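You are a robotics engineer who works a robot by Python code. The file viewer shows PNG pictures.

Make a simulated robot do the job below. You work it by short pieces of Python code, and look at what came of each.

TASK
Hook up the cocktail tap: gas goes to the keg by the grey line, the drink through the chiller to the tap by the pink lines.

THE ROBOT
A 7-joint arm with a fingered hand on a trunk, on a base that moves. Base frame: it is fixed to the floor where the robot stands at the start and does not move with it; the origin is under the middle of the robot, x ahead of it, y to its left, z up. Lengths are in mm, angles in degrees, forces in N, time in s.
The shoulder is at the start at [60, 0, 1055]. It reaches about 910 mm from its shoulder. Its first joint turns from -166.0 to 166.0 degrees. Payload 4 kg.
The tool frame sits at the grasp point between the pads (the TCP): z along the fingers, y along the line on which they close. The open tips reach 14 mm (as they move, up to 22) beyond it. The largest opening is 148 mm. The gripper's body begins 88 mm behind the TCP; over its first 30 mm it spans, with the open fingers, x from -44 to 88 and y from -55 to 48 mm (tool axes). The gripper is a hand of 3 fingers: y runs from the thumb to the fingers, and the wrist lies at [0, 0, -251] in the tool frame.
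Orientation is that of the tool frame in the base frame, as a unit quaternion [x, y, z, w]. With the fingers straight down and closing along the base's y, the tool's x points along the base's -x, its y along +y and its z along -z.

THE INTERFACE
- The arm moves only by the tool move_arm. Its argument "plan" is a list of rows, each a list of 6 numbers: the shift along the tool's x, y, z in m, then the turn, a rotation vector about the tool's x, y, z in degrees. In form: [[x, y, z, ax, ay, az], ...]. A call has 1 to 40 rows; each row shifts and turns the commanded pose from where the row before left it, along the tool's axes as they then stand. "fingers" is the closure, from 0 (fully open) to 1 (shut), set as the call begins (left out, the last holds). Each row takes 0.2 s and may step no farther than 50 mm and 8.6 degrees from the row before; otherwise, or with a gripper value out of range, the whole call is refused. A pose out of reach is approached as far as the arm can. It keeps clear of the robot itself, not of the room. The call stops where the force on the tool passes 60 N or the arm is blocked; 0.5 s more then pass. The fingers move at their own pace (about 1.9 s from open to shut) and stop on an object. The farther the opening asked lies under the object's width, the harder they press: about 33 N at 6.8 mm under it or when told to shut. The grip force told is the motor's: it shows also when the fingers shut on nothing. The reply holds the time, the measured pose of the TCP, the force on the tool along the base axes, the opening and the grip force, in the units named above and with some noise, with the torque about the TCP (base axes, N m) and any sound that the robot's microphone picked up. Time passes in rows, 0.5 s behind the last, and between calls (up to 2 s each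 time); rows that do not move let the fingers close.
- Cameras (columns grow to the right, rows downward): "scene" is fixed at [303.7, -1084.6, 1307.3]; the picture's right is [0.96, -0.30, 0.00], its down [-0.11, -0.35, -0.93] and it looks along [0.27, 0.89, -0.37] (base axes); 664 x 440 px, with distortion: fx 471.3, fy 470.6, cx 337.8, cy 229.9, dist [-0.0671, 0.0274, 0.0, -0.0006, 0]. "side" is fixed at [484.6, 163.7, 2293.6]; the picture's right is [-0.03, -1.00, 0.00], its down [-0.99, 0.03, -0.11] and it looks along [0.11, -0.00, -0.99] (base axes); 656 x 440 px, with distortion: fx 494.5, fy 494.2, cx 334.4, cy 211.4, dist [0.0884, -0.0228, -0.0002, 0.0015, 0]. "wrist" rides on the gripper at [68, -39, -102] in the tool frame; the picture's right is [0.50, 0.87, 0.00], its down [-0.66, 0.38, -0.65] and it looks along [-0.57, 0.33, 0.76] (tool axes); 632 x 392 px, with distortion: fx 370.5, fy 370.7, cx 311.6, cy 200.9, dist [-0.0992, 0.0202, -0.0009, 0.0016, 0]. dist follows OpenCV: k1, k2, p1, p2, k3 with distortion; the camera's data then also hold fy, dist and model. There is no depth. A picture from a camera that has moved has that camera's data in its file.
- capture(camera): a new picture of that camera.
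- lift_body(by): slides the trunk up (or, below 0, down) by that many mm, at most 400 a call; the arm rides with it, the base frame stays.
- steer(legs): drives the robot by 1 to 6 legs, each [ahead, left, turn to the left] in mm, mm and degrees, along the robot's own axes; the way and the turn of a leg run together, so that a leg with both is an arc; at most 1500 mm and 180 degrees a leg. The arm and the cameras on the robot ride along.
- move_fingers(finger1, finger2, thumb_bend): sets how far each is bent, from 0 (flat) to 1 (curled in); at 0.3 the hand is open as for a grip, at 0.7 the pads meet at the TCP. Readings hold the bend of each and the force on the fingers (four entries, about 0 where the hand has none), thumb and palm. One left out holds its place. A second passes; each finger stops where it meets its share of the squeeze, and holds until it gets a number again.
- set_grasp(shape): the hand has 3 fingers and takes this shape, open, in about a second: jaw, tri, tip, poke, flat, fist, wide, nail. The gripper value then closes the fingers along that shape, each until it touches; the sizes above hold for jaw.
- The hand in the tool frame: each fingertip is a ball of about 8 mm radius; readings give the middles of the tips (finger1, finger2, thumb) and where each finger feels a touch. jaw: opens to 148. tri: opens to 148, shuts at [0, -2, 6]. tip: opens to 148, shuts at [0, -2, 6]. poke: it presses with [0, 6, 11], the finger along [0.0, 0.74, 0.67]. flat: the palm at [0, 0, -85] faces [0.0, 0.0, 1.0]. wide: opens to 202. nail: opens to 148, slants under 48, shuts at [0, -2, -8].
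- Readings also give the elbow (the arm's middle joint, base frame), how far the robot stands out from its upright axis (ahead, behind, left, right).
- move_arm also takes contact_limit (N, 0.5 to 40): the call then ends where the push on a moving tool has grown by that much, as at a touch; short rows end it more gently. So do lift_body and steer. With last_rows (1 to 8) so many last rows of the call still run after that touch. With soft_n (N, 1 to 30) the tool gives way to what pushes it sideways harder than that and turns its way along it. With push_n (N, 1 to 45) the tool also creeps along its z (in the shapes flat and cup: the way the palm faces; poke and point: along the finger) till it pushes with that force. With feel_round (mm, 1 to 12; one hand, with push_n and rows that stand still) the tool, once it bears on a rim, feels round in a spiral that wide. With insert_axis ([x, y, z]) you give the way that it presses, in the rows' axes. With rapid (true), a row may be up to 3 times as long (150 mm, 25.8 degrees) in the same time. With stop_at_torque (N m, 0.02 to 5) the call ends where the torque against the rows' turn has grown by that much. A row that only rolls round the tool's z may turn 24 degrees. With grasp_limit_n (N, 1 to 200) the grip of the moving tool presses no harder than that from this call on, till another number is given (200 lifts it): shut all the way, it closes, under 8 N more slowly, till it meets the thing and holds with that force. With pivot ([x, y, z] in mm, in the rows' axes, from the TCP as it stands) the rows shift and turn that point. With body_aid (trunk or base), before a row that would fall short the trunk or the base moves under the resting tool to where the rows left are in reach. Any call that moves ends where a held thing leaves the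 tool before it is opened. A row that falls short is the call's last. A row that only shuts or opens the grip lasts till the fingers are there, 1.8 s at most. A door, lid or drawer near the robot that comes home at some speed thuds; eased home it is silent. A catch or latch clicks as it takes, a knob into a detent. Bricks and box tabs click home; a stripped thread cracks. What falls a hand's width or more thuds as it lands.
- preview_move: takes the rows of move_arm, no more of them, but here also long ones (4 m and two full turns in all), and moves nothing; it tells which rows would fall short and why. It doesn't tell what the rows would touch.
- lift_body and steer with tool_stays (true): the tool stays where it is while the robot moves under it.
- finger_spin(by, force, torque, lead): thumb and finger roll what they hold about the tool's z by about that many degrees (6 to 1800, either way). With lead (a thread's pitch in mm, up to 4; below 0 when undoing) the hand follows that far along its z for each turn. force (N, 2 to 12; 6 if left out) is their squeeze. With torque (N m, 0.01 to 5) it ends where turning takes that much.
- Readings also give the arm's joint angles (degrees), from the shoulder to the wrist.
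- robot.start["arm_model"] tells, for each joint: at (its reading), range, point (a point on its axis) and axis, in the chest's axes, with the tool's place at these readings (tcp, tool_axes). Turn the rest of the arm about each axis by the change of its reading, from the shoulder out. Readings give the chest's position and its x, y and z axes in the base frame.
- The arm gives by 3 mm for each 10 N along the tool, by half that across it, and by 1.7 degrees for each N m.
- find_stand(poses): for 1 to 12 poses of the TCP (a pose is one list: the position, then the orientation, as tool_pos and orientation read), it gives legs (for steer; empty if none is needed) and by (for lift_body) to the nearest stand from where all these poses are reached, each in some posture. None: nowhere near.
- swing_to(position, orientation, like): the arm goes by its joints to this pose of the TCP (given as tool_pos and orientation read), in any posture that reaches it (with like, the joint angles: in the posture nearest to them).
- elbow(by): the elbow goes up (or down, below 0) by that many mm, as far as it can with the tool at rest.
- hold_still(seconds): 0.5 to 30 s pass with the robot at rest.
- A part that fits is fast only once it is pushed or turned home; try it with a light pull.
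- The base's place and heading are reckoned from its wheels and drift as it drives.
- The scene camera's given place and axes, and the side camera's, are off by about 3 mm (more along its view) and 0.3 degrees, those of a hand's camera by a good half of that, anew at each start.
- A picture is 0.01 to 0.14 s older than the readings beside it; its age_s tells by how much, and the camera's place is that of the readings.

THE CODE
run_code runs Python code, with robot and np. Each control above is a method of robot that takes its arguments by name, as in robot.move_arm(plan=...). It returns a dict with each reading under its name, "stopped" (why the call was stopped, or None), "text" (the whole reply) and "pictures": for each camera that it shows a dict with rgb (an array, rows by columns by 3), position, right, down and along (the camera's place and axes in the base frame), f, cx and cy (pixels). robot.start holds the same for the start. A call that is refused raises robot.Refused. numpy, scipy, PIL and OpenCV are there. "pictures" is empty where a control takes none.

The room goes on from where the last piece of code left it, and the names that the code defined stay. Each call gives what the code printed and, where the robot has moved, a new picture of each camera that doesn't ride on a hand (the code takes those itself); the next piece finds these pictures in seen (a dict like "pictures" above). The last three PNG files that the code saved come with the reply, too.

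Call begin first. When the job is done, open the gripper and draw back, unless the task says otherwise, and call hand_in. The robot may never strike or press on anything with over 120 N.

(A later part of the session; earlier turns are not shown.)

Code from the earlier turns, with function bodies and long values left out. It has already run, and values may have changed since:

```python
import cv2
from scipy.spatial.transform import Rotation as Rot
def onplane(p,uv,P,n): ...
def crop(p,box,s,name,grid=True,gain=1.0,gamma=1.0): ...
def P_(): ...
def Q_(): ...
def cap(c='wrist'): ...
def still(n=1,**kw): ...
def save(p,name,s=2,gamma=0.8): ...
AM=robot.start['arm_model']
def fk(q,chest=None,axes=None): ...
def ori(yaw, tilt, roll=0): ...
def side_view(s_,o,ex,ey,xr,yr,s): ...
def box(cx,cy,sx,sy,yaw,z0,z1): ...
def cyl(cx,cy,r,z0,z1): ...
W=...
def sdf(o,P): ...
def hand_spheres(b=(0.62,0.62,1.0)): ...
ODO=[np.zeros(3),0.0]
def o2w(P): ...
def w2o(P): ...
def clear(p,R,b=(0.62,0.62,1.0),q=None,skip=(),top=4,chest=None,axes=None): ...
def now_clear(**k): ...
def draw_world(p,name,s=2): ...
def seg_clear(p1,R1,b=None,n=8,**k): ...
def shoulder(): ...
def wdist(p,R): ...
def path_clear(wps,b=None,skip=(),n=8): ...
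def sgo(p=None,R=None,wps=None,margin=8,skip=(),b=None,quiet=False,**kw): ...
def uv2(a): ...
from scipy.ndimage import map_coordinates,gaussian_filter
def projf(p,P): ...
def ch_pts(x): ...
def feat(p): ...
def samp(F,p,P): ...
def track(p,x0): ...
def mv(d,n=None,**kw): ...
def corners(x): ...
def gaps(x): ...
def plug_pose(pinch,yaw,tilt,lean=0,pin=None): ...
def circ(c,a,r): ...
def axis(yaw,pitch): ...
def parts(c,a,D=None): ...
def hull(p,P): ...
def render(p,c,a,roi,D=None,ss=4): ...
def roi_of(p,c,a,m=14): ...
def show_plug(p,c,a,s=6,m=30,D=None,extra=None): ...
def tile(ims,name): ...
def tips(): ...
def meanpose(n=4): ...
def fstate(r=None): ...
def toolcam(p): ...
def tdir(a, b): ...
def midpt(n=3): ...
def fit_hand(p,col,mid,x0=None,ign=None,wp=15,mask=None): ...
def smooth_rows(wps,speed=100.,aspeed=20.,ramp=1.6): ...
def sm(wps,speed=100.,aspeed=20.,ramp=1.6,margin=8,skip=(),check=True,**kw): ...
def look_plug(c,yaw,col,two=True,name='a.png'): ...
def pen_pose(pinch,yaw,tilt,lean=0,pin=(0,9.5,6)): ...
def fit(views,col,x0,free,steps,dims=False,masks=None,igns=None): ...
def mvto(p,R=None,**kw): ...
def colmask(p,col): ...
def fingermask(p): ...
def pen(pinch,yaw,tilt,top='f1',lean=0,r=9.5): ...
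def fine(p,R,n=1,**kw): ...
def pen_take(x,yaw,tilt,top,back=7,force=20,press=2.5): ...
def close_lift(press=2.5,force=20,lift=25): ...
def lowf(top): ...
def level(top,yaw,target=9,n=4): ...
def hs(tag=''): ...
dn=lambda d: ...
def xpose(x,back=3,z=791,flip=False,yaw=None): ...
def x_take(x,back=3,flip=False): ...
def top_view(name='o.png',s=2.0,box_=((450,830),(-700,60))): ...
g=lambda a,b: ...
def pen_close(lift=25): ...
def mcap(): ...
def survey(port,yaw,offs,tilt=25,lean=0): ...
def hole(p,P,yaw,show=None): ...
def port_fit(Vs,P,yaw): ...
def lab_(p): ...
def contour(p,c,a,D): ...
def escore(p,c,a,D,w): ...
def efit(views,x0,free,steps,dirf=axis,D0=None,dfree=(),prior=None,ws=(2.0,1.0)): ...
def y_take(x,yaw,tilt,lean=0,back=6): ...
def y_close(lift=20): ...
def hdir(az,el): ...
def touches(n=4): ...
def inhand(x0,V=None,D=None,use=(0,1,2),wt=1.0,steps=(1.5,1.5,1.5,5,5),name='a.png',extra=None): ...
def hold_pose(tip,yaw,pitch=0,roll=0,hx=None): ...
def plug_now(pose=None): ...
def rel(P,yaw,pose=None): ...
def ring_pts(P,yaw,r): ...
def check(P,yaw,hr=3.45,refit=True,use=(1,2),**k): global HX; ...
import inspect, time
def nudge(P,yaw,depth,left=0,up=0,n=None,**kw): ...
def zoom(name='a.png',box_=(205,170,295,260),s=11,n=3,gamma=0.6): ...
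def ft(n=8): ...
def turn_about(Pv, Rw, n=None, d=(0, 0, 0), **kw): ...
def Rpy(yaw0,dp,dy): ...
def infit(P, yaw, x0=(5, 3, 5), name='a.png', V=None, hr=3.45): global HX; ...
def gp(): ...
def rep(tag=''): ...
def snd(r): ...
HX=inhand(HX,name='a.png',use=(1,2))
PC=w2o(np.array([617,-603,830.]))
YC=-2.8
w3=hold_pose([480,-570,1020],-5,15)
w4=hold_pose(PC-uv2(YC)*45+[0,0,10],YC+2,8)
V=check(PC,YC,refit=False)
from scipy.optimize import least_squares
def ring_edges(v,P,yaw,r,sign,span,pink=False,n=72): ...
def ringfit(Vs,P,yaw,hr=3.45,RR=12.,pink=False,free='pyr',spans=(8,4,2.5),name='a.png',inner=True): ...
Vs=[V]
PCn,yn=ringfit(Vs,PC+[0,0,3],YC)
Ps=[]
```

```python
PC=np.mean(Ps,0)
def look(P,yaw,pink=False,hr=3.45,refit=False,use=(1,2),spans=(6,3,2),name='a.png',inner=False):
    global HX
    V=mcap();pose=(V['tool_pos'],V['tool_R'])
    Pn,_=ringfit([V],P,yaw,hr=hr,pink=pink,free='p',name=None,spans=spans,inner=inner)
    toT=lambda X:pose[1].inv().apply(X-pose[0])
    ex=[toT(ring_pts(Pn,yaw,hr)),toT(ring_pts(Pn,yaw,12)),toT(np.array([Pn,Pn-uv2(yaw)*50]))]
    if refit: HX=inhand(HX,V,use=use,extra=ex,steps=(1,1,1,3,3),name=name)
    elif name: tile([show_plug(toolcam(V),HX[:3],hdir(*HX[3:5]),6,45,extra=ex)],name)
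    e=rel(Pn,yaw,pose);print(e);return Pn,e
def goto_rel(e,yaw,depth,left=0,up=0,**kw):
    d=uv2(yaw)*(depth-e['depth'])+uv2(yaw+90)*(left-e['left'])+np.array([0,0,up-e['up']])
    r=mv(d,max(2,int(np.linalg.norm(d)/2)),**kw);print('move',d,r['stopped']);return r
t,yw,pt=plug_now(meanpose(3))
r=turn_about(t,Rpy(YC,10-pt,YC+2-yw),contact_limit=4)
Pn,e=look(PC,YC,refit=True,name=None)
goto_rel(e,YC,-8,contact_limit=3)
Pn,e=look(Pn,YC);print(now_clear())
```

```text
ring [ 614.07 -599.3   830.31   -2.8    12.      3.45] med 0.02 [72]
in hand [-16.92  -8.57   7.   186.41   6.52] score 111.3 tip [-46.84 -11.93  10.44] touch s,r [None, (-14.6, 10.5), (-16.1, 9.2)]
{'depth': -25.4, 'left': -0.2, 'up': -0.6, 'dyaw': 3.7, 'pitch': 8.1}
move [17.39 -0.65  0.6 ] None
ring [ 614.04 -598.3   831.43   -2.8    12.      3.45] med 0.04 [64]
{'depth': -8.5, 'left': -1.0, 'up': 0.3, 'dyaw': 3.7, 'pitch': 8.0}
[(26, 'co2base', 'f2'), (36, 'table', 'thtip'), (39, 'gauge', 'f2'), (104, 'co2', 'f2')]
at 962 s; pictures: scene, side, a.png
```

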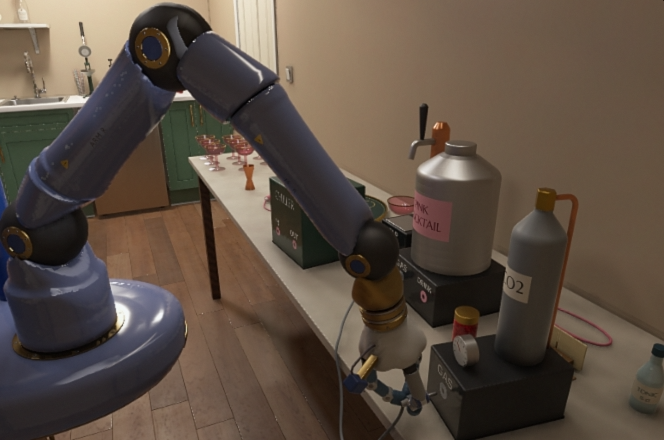

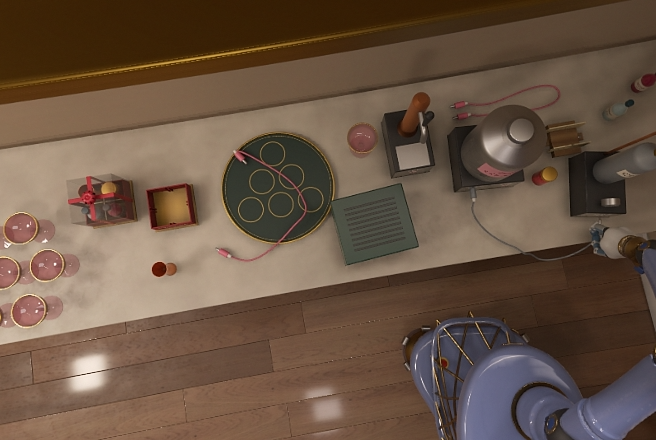

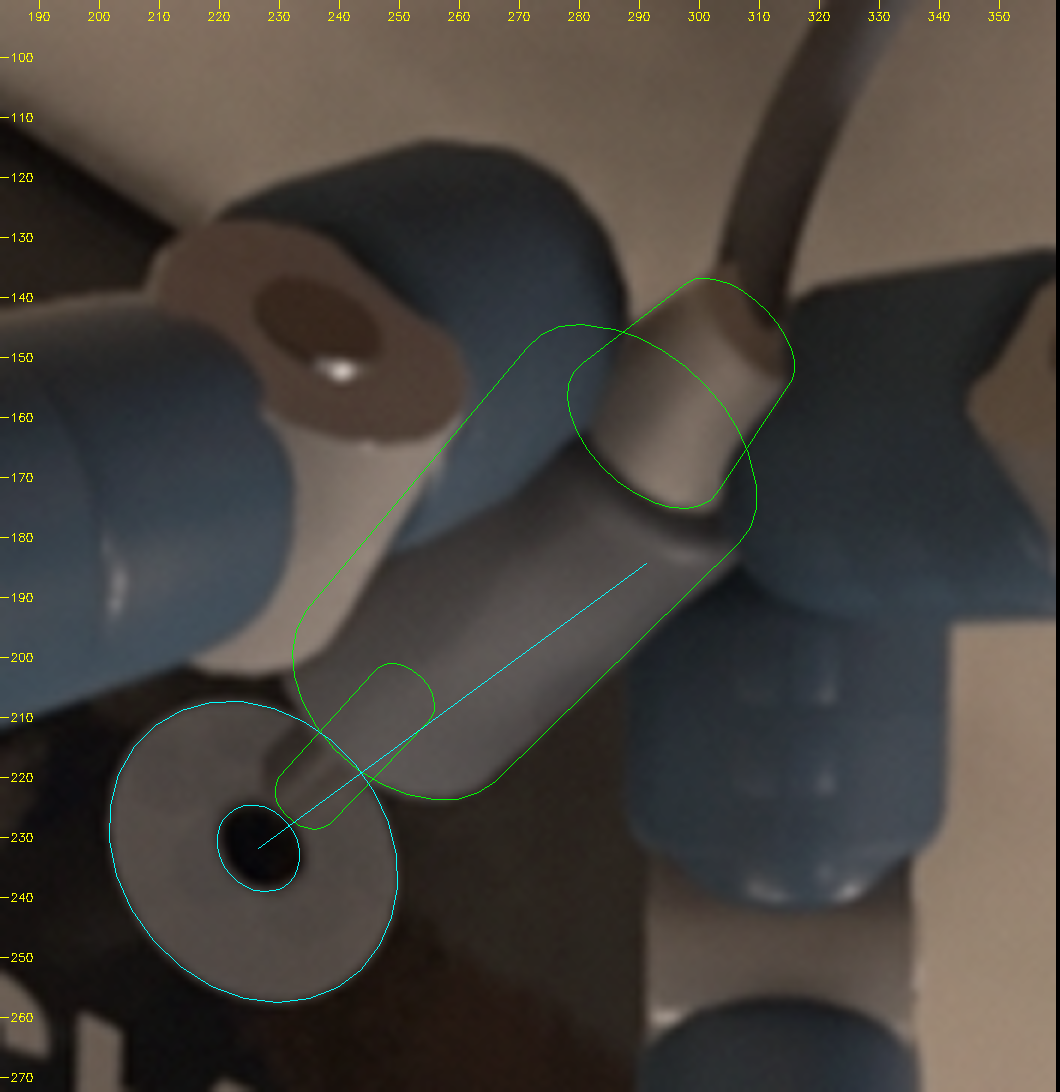

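```python
HX=np.array([-16.4,-8.8,6.8,188.0,5.5])
Pn,e=look(Pn,YC,name=None)
goto_rel(e,YC,-4,contact_limit=3);z0=zoom(None,(195,185,285,275));f0=ft(4)
r=mv(uv2(YC)*11,13,contact_limit=3);rep('enter')
z1=zoom(None,(195,185,285,275));tile([z0,z1],'a.png')
Pn,e=look(Pn,YC,name='b.png');print(now_clear())
```

```text
ring [ 614.33 -598.32  831.4    -2.8    12.      3.45] med 0.03 [64]
{'depth': -9.4, 'left': -2.1, 'up': 0.9, 'dyaw': 2.1, 'pitch': 9.0}
move [ 5.5   1.83 -0.9 ] None
enter None [ 573.1 -590.2  828.1] F [-1.82 -0.13 -0.63] T [ 5. 33. -1.]
 [[4.0, 4.1, 1.0], [-5.8, 7.1, 1.3], [0.3, -16.5, 4.8]] [0.0, 17.2, 17.8] [None, [-4.4, 3.0, 2.8], [-0.4, -16.0, 3.5]] [-2.45, -0.26, -0.18] 20.5 20.0 None
ring [ 615.96 -597.8   830.4    -2.8    12.      3.45] med 0.02 [44]
{'depth': 5.5, 'left': 0.8, 'up': 0.4, 'dyaw': 2.1, 'pitch': 9.2}
[(9, 'co2base', 'f2'), (25, 'gauge', 'palm'), (34, 'table', 'thtip'), (88, 'co2', 'f2')]
at 970 s; pictures: scene, side, a.png, b.png
```

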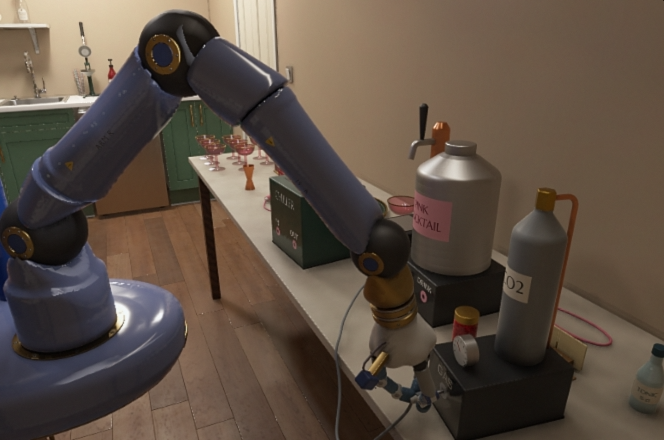

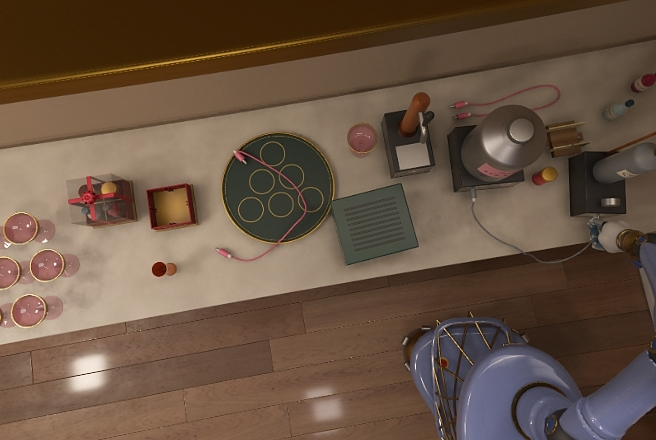

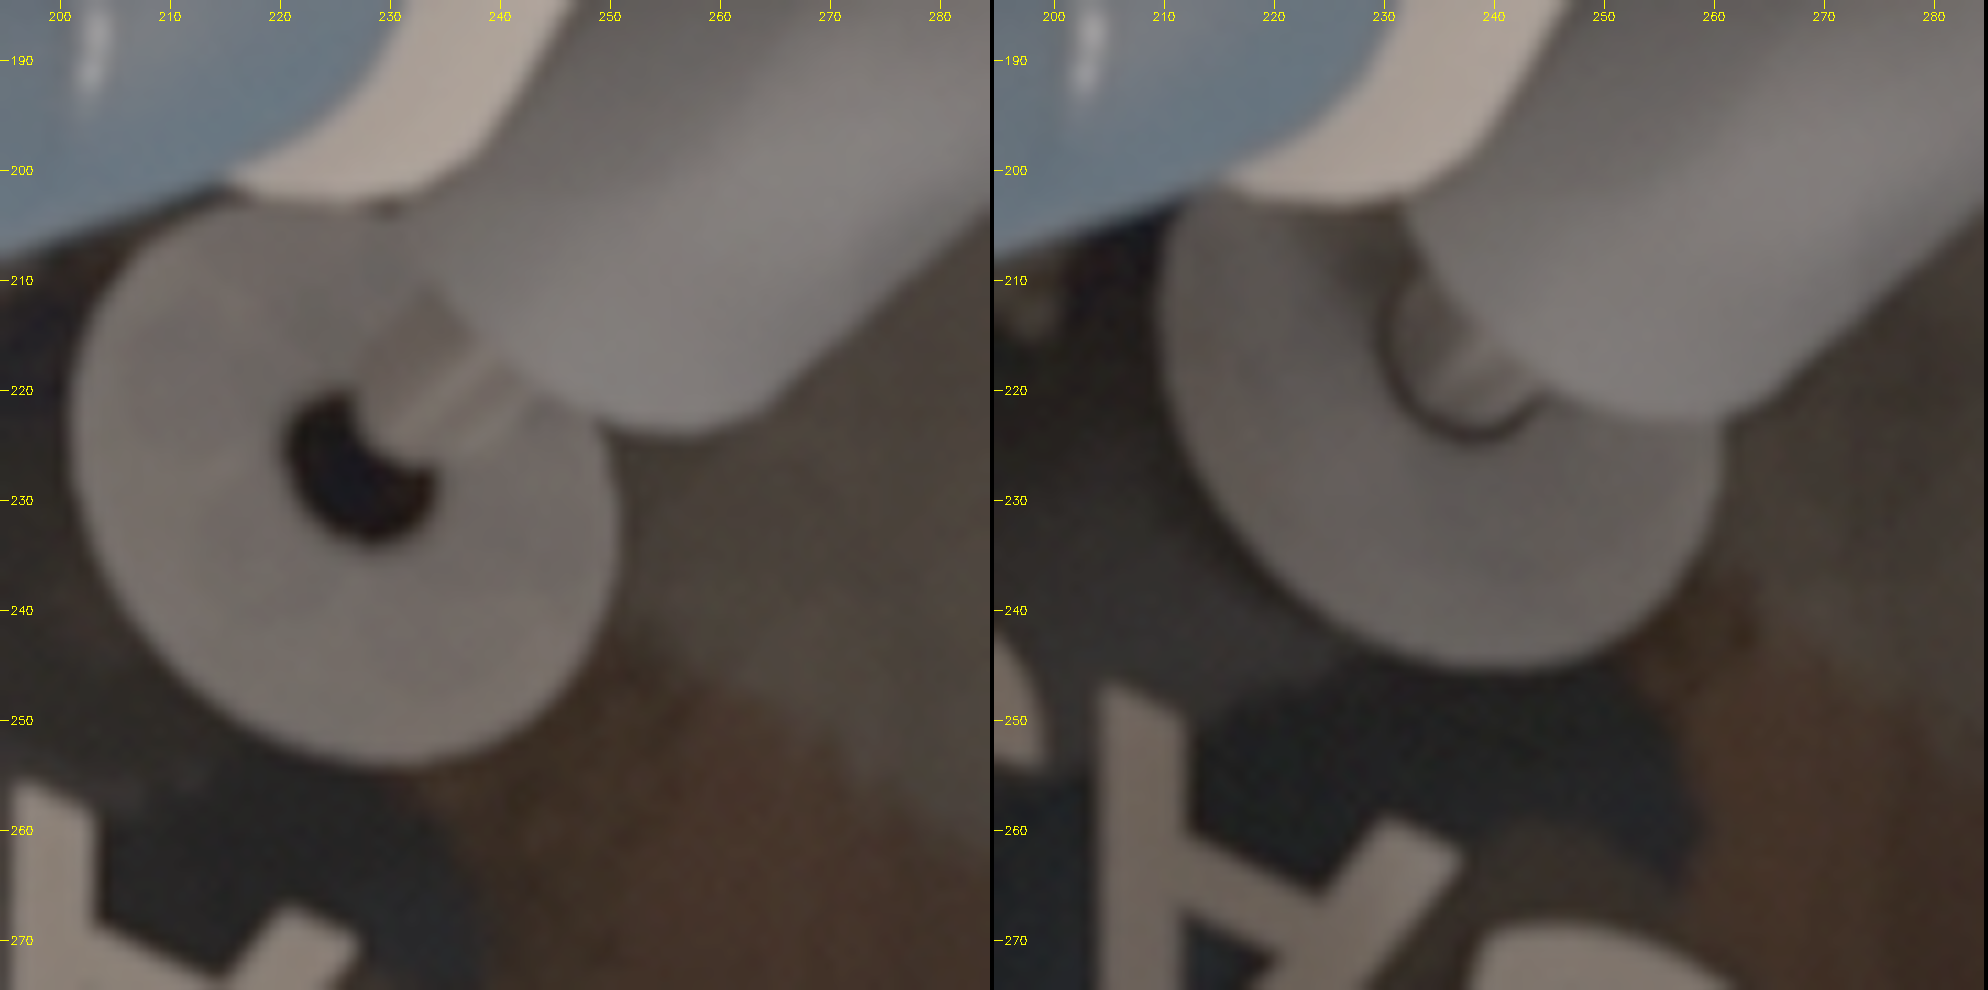

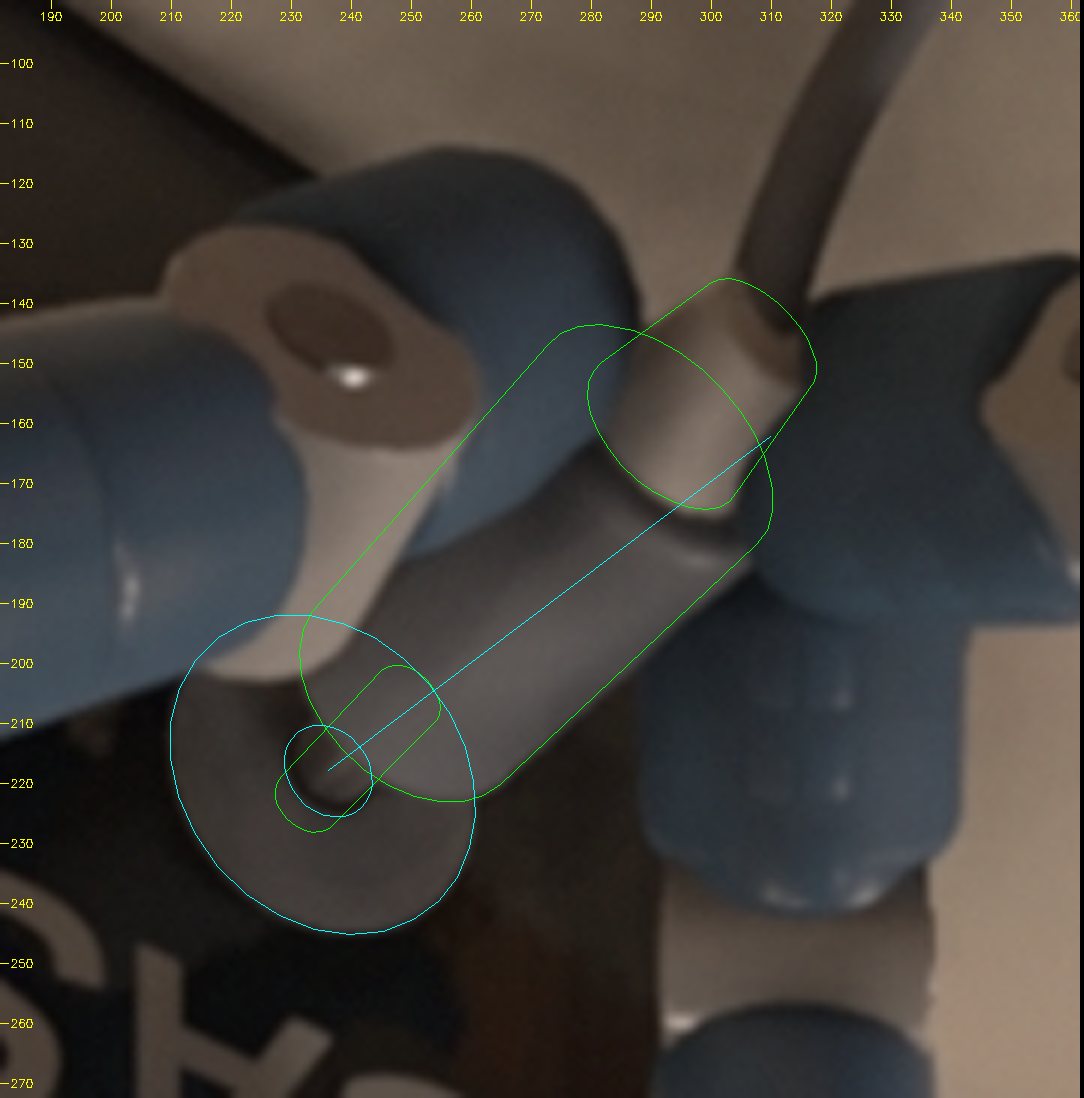

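```python
def gp(back=14): 
    p,R=meanpose(2);return p+R.apply(HX[:3]-hdir(*HX[3:5])*back)
r=turn_about(gp(),Rpy(YC,4,0),n=8,d=uv2(YC)*1.5+uv2(YC+90)*1.0+[0,0,6],contact_limit=8);rep('level')
for i in range(3):
    r=mv(uv2(YC)*2.5,4,contact_limit=10);print(snd(r));F=rep('push')
    if np.linalg.norm(F)>16 or snd(r): break
zoom(box_=(190,100,360,260),s=6);print(now_clear())
```

```text
level None [ 573.4 -589.7  831.1] F [-3.98 -1.27 -1.67] T [ 12. 123. -51.]
 [[3.8, 3.7, 0.1], [-7.2, 5.7, 2.1], [0.3, -16.5, 4.8]] [17.8, 16.6, 18.6] [[1.1, 2.3, 0.7], [-3.9, 2.6, 2.3], [0.0, -15.7, 5.0]] [-4.53, -1.08, -1.97] 20.7 20.0 None
[]
push None [ 575.7 -590.7  833.1] F [-3.68 -0.57 -1.97] T [-12.  97. -58.]
 [[3.8, 3.7, 0.1], [-7.2, 5.7, 2.1], [0.3, -16.5, 4.8]] [0.0, 16.9, 18.1] [None, [-4.3, 3.1, 1.7], [0.0, -15.5, 3.7]] [-3.81, -0.01, -2.66] 20.0 20.0 None
[]
push None [ 576.8 -589.9  832.9] F [-5.65 -0.83 -1.6 ] T [ 25. 103. -85.]
 [[3.8, 3.7, 0.1], [-7.2, 5.7, 2.1], [0.3, -16.5, 4.8]] [0.0, 16.7, 18.6] [None, [-4.1, 2.8, 2.3], [-0.2, -16.0, 3.7]] [-5.88, -0.72, -2.59] 19.6 20.0 None
[]
push None [ 579.1 -590.3  832.4] F [-8.15 -0.73 -1.73] T [ 12. 103. -88.]
 [[3.8, 3.7, 0.1], [-5.7, 7.1, 1.9], [0.3, -16.5, 4.8]] [0.0, 16.9, 18.4] [None, [-3.6, 3.2, 2.2], [0.2, -15.8, 4.5]] [-8.26, -0.25, -2.36] 20.4 20.0 None
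[(7, 'co2base', 'f2'), (23, 'gauge', 'f2'), (39, 'table', 'thtip'), (85, 'co2', 'f2')]
at 981 s; pictures: scene, side, a.png
```

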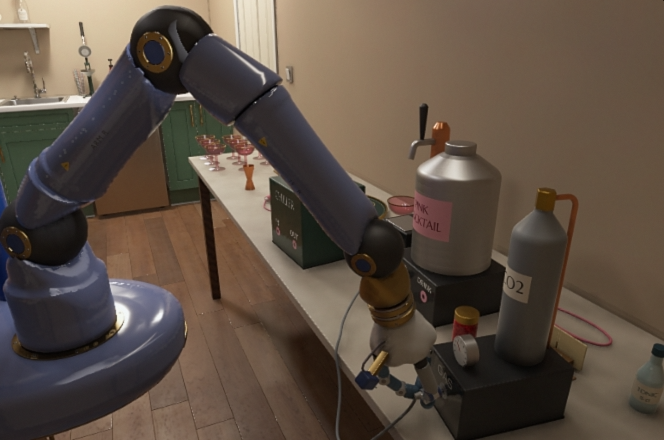

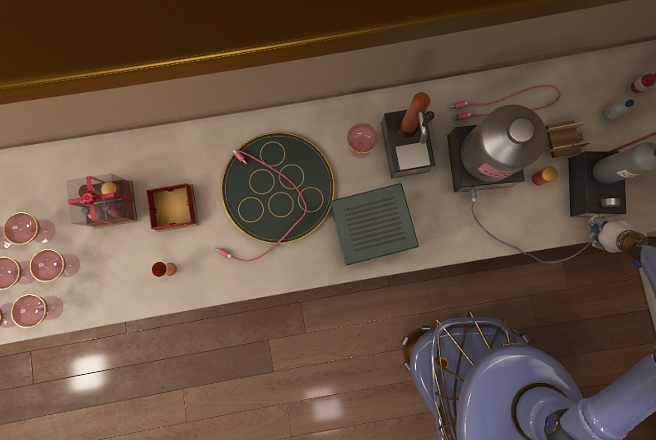

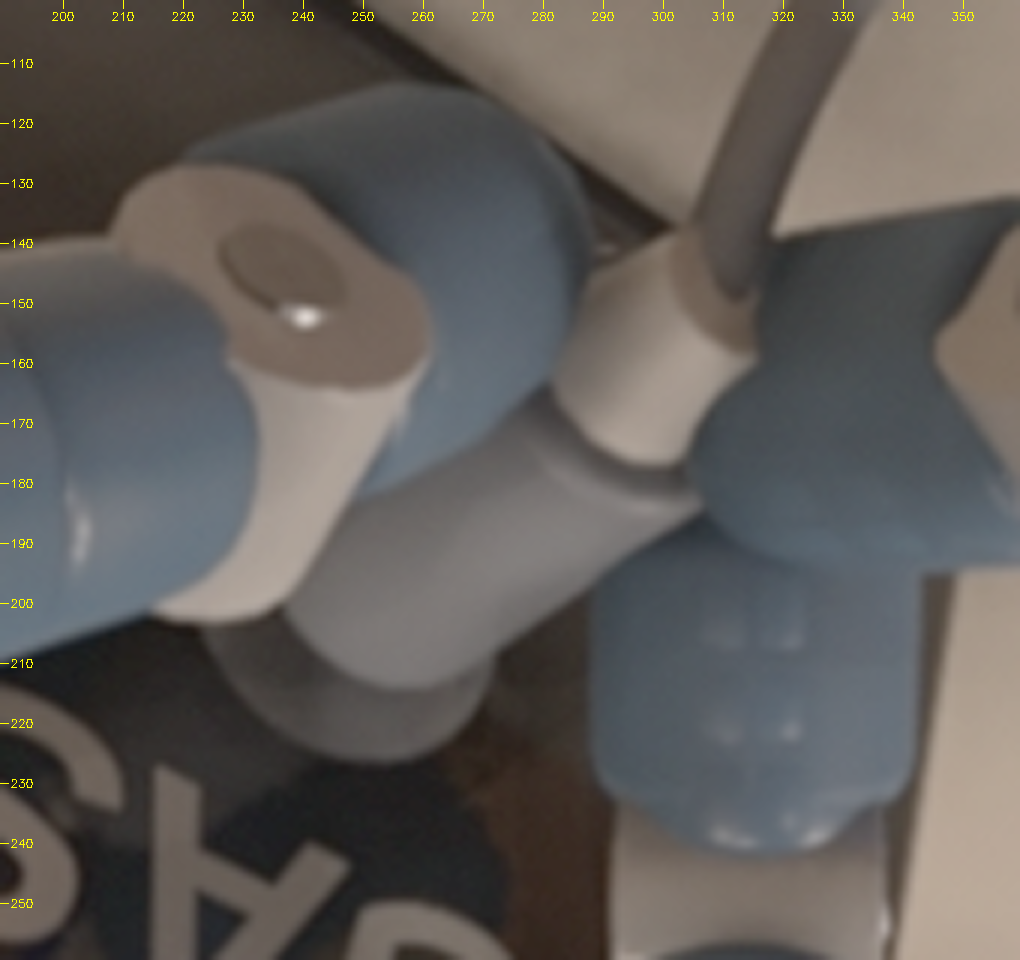

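```python
still(3,fingers=1.0,grasp_limit_n=24)
for i in range(4):
    r=mv(uv2(YC)*2.5,4,contact_limit=10);s_=snd(r);print(s_);F=rep('push')
    if np.linalg.norm(F)>18 or s_: break
zoom(box_=(190,100,360,260),s=6);print(now_clear())
```

```text
[]
push None [ 578.6 -590.6  831.7] F [-11.68  -0.8   -1.77] T [   5.   97. -115.]
 [[3.6, 5.0, -0.2], [-5.7, 7.1, 1.9], [-0.3, -16.1, 5.1]] [0.1, 0.0, 22.3] [None, None, [0.6, -14.6, 3.8]] [-11.75, -0.97, -2.25] 24.4 19.8 None
[]
push None [ 581.9 -591.1  832.3] F [-16.02   0.07  -1.8 ] T [  12.  113. -148.]
 [[5.2, 4.9, 0.9], [-5.7, 7.1, 1.9], [0.2, -15.6, 4.0]] [0.0, 0.1, 22.1] [None, None, [-0.1, -15.0, 3.9]] [-16.35, -0.22, -1.99] 24.1 19.8 None
['heard: snap']
push None [ 585.  -592.5  832.7] F [-12.42  -0.8   -1.8 ] T [  -2.   97. -151.]
 [[3.9, 5.5, 1.1], [-5.7, 7.1, 1.9], [0.2, -15.6, 4.0]] [0.0, 0.0, 22.2] [None, None, [-0.2, -15.2, 3.7]] [-12.86, -0.63, -1.73] 23.7 19.8 None
[(1, 'co2base', 'f2'), (17, 'gauge', 'f2'), (39, 'table', 'thtip'), (79, 'co2', 'f2')]
at 987 s; pictures: scene, side, a.png
```

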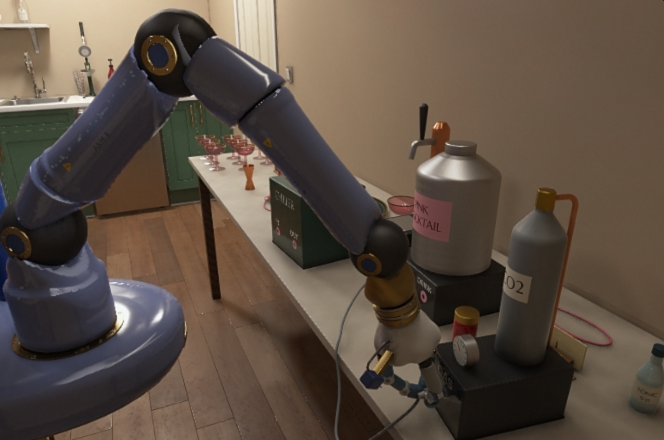

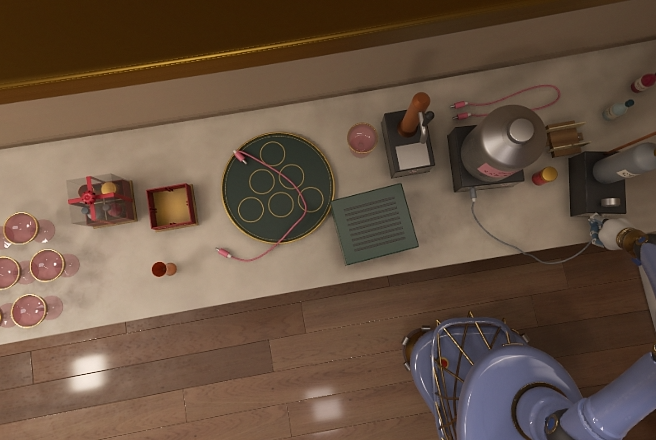

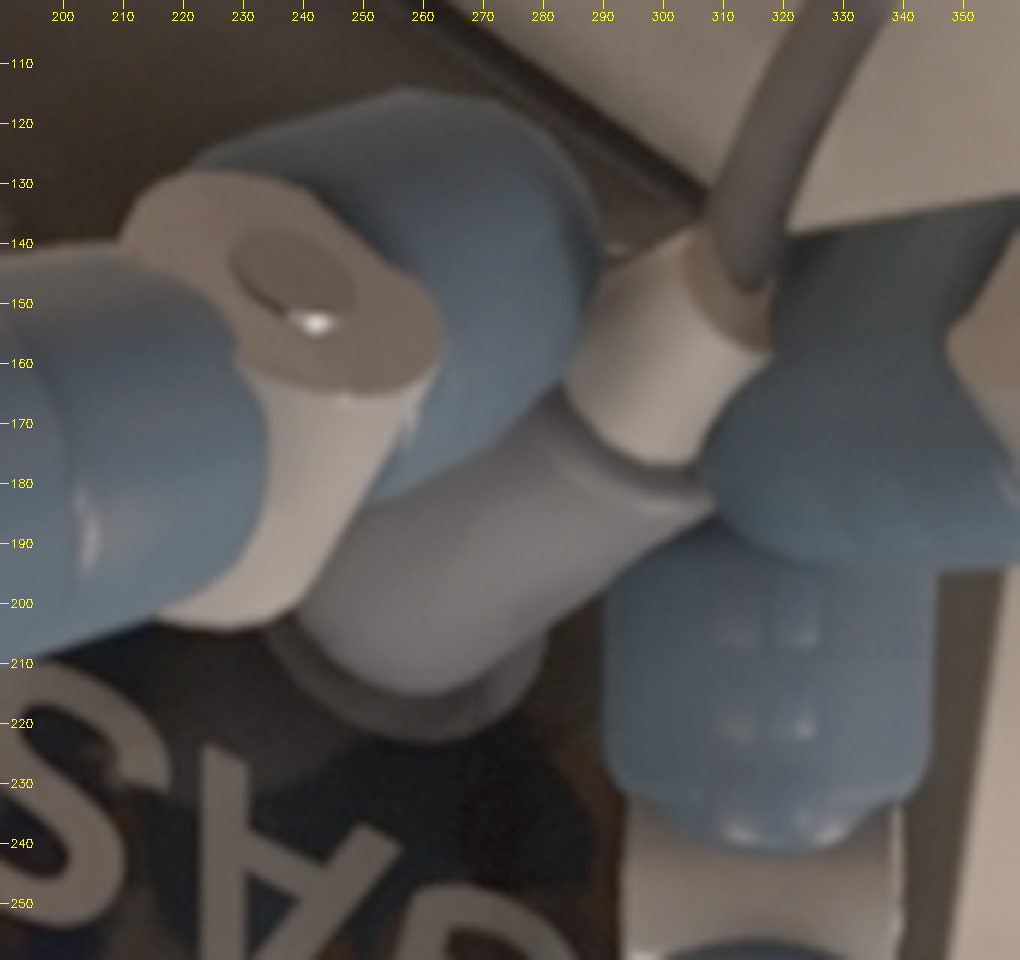

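```python
def pulltest(yaw,Fp=4):
    r=mv(uv2(yaw)*2,3,contact_limit=6);print('home',snd(r),r['force'])
    for i in range(10):
        r=mv(-uv2(yaw)*1.7,2);f1=ft(2);F=f1[0]-f0[0];print('  ',P_(),F,snd(r))
        if F@uv2(yaw)>Fp: 
            mv(uv2(yaw)*1.8,2);return True
    return False
def release(yaw):
    r=still(4,fingers=1.0,grasp_limit_n=2)
    r=mv(-uv2(yaw)*5,4,fingers=0.86,contact_limit=6);rep('back')
    r=mv(-uv2(yaw)*8,4,fingers=0.79,contact_limit=6);rep('back')
ok=pulltest(YC);print(ok)
if ok: release(YC)
zoom(box_=(190,80,400,260),s=5);print(now_clear())
```

```text
home [] [-16.5, -0.2, -2.8]
   [ 585.2 -592.3  832.9] [-13.35  -0.75  -1.95] []
   [ 585.  -592.4  832.9] [-9.75  0.1  -2.35] []
   [ 584.7 -592.2  832.9] [-5.25 -1.45 -1.9 ] []
   [ 584.3 -590.3  832.4] [-1.95 -0.15 -2.45] []
   [ 583.9 -590.1  832.4] [ 2.  -0.7 -1.8] []
   [ 583.2 -591.1  833.1] [ 5.75 -0.2  -1.25] []
True
back None [ 577.  -590.1  833.9] F [ 0.68 -0.47  0.7 ] T [-12.  13. -15.]
 [[9.7, 7.1, 3.6], [-11.3, 9.1, 4.4], [-0.4, -18.1, 6.5]] [0.0, 0.4, 0.5] [None, [-10.2, 1.9, 4.5], [-4.3, -15.2, 5.8]] [-0.05, 0.25, 0.02] 0.1 20.3 None
back None [ 569.7 -590.8  832.6] F [-0.15 -0.03  0.23] T [ 8. -3. 22.]
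 [[19.7, 12.1, 6.1], [-20.3, 11.2, 5.5], [-0.1, -22.9, 5.9]] [0.0, 0.2, 0.0] None [0.58, 0.5, 0.02] 0.0 31.4 None
[(9, 'co2base', 'f2'), (28, 'gauge', 'f2'), (31, 'table', 'f1tip'), (89, 'co2', 'f2')]
at 1001 s; pictures: scene, side, a.png
```

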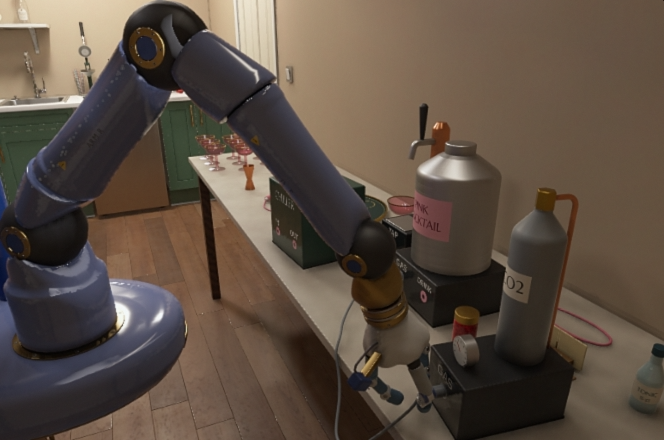

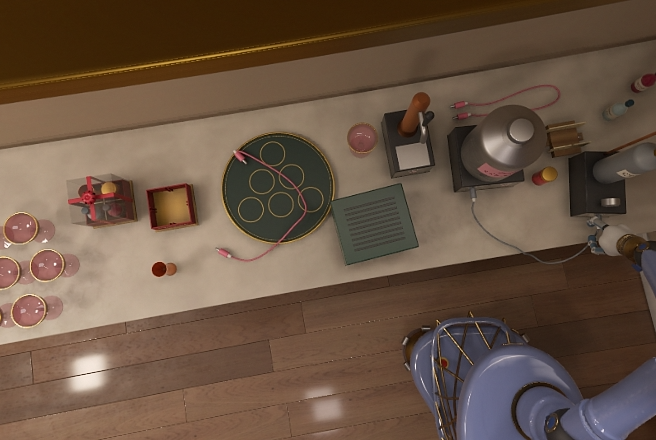

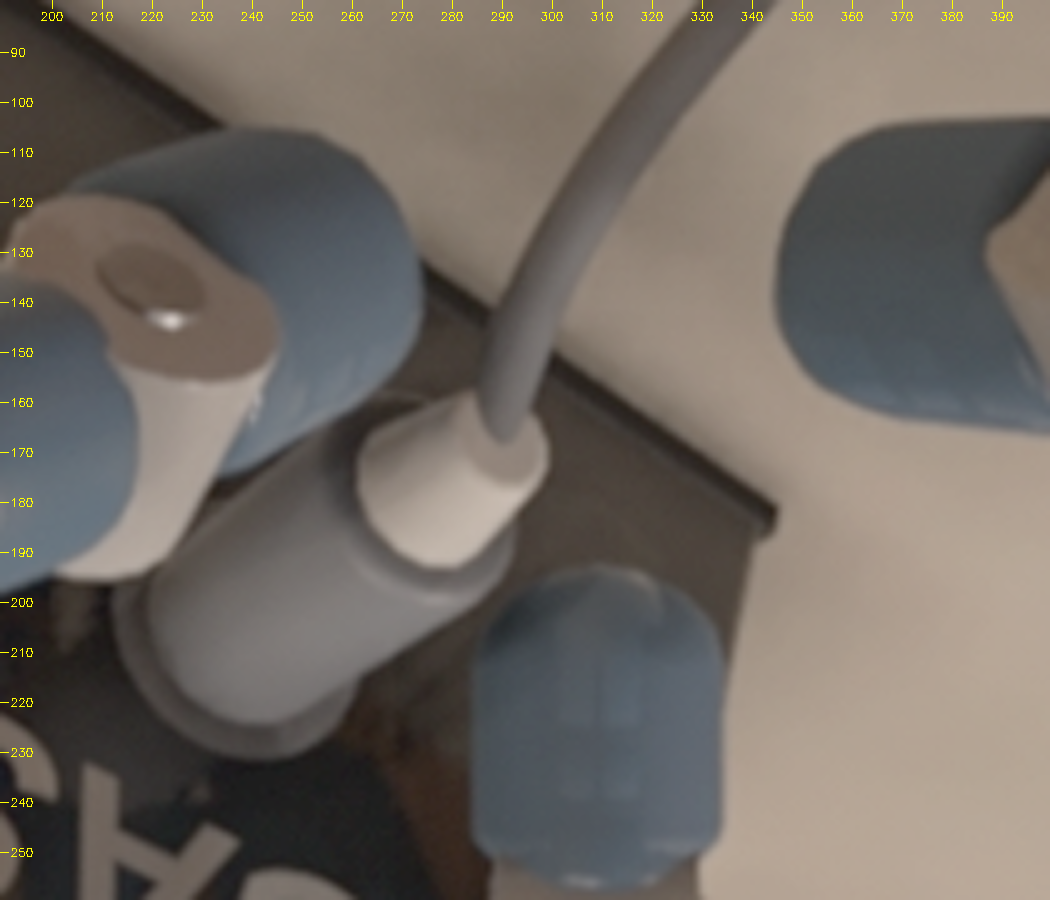

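```python
r=mv(-uv2(YC)*8+[0,0,25],6,contact_limit=4);print(r['stopped'],r['force'])
r=mv(-uv2(YC)*20+[0,0,50],8,contact_limit=4);print(r['stopped'],r['force'])
V=cap();save(V,'a.png',1.5)
sgo([450,-560,1100],ori(175,-10,0),step=30)
s_=top_view('o.png',1.0,((380,1130),(-720,620)))
save(cap('scene'),'b.png',2)
```

```text
None [0.3, -0.5, 0.0]
None [-1.1, 0.4, 0.4]
at [ 448.2 -561.8 1098.2] q [26.1, 2.6, -5.7, 102.8, 5.4, 65.5, -118.3] F [0.6, -0.4, 0.1] path [(65, 'gauge', 'f2tip', 0.12), (77, 'co2base', 'f2tip', 0.12)] now [(199, 'co2', 'f2'), (222, 'gauge', 'f2tip')]
at 1008 s; pictures: scene, side, a.png, o.png, b.png
```

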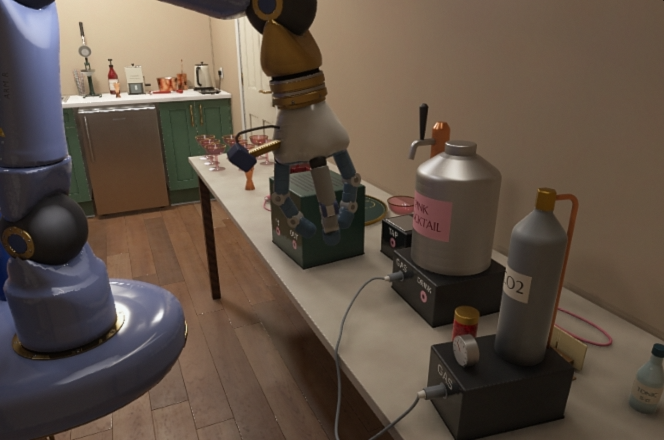

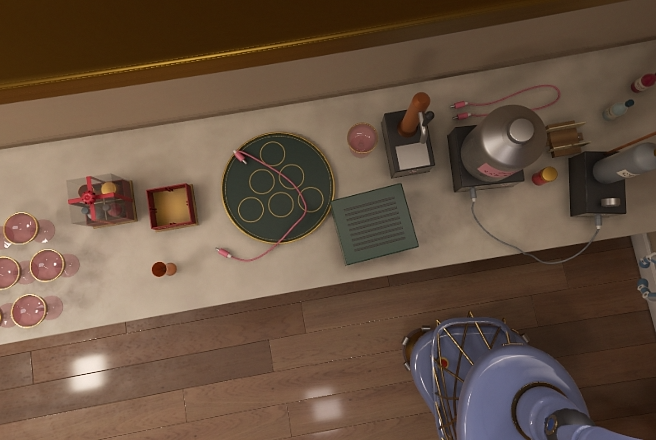

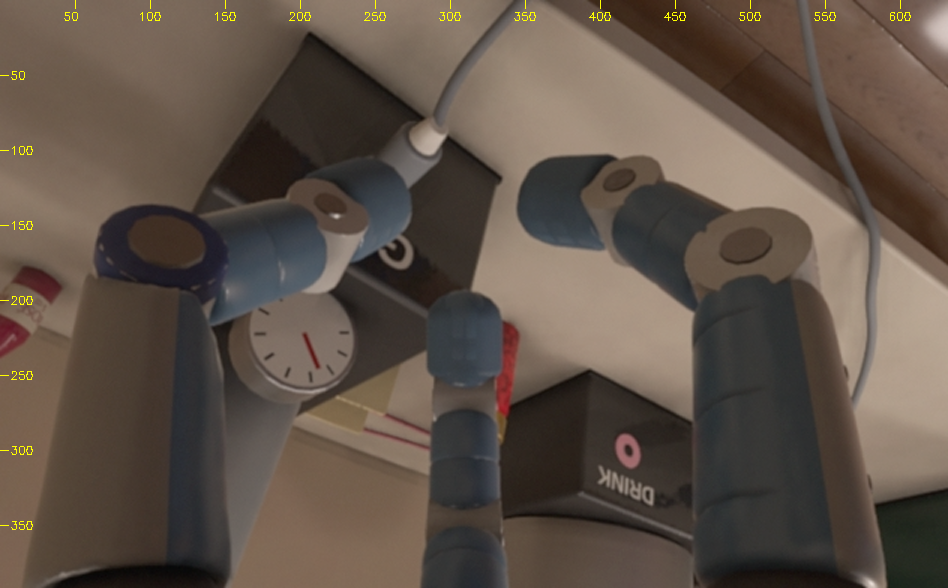

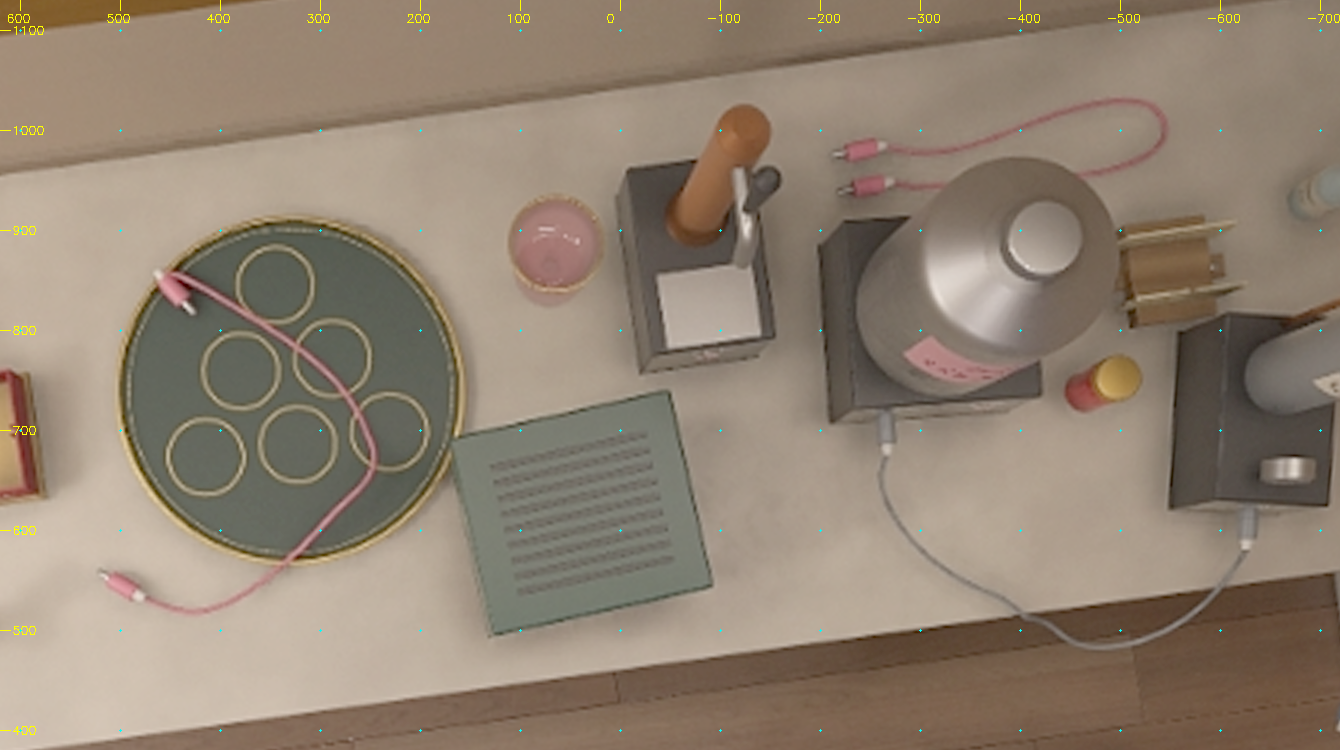

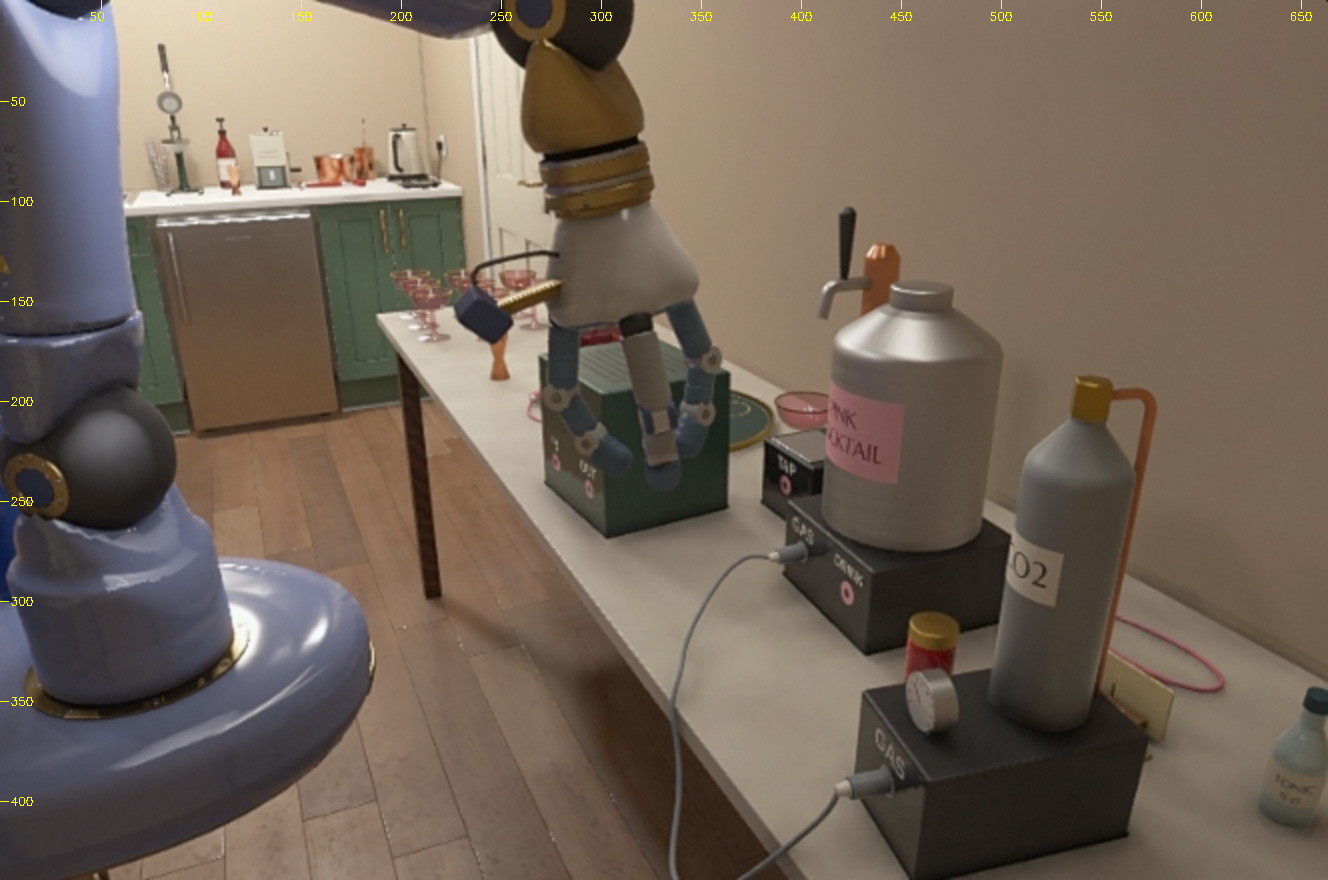

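```python
LIM=np.array(AM['range'])
def arm_pts(q,chest,axes):
    J,R=fk(q,chest,axes);ex=[];er=[]
    for a,c,r0,r1 in [(1,3,52,52),(3,4,52,48),(4,5,46,44)]:
        for t in np.linspace(0,1,8): ex.append(J[a]*(1-t)+J[c]*t);er.append(r0*(1-t)+r1*t)
    return J,R,np.array(ex),np.array(er)
def axes_of(hd): return Rot.from_euler('z',hd,degrees=True).as_matrix().T
def ik_stand(targets,base0,free=(1,1,0,1),q0=None,tries=12,xmax=360,want=35,verbose=True):
    # targets: world poses; one base for all
    out=[];n=len(targets)
    def res(x):
        b=np.array(base0,float)+x[:4]*np.array(free);o=[]
        for k,(p,R) in enumerate(targets):
            q=x[4+7*k:11+7*k];J,Rm,ex,er=arm_pts(q,[b[0],b[1],b[3]],axes_of(b[2]))
            d=np.min([sdf(ob,ex)-er for kk,ob in W.items()],0)
            o+=[(J[7]-p),np.degrees((Rot.from_matrix(Rm).inv()*R).as_rotvec())*4,np.clip(want-d,0,None)*0.15,np.clip(q-(LIM[:,1]-8),0,None),np.clip(LIM[:,0]+8-q,0,None),[np.clip(22-q[3],0,None)]]
            if k: o.append((q-x[4+7*(k-1):11+7*(k-1)])*0.01)
        o.append([np.clip(b[0]-xmax,0,None),np.clip(b[3]-1150,0,None),0.004*x[0],0.002*x[1],0.01*x[2]])
        return np.concatenate(o)
    for i in range(tries):
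        q=(np.array([0,50,0,70,0,50,0]) if q0 is None else np.array(q0))+(np.random.randn(7)*[30,15,50,15,50,15,80] if (i or q0 is None) else 0)
        r=least_squares(res,np.r_[0,0,0,0,np.tile(q,n)],max_nfev=60,x_scale=np.r_[[5]*4,[1]*(7*n)])
        b=np.array(base0,float)+r.x[:4]*np.array(free);q=r.x[4:11]
        J,Rm,ex,er=arm_pts(q,[b[0],b[1],b[3]],axes_of(b[2]));d=min((float((sdf(ob,ex)-er).min()),kk) for kk,ob in W.items())
        out.append((round(r.cost,1),b.round(0),r.x[4:].reshape(-1,7).round(0),round(float(np.linalg.norm(J[7]-targets[0][0])),1),(round(d[0]),d[1]),J[4].round(0)))
    out.sort(key=lambda t:t[0])
    if verbose:
        for o in out[:3]: print(o)
    return out
B1=np.array([980,-243,789.5,100,0.]);B2=np.array([944,-251,789.5,97,0.])
B1[:2]=(976,-232);B2[:2]=(941,-240)
sv=ODO;ODO=[np.zeros(3),0]
for nm,B_ in (('B1',B1),('B2',B2)):
    for flip in (True,False):
        p,R=xpose(B_,6,flip=flip);print(nm,flip,clear(p,R,(0.62,0.62,0.62),skip=('table',),top=3))
t0=time.time()
p,R=xpose(B1,6,flip=True);o=ik_stand([(p,R)],(300,-450,0,1140),tries=8);print(time.time()-t0)
ODO=sv
```

```text
B1 True [(41, 'keg', 'palm'), (43, 'kegbase', 'palm'), (55, 'wall', 'cam')]
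B1 False [(33, 'kegbase', 'th'), (46, 'keg', 'th'), (52, 'tap', 'cam')]
B2 True [(5, 'keg', 'palm'), (10, 'kegbase', 'f2'), (33, 'keg2', 'palm')]
B2 False [(-3, 'kegbase', 'th'), (13, 'keg', 'th'), (39, 'keg2', 'th')]
(np.float64(10.9), array([ 360., -142.,    0., 1150.]), array([[ -4.,  67., -23.,  74.,  30.,  45., 142.]]), 0.8, (15, 'keg'), array([ 836., -164., 1203.]))
(np.float64(10.9), array([ 360., -142.,    0., 1150.]), array([[ -4.,  67., -23.,  74.,  30.,  45., 142.]]), 0.8, (15, 'keg'), array([ 836., -164., 1203.]))
(np.float64(10.9), array([ 360., -142.,    0., 1150.]), array([[ -4.,  67., -23.,  74.,  30.,  45., 142.]]), 0.8, (15, 'keg'), array([ 836., -164., 1203.]))
3.4547741413116455
at 1008 s; pictures: none, as the robot has not moved
```

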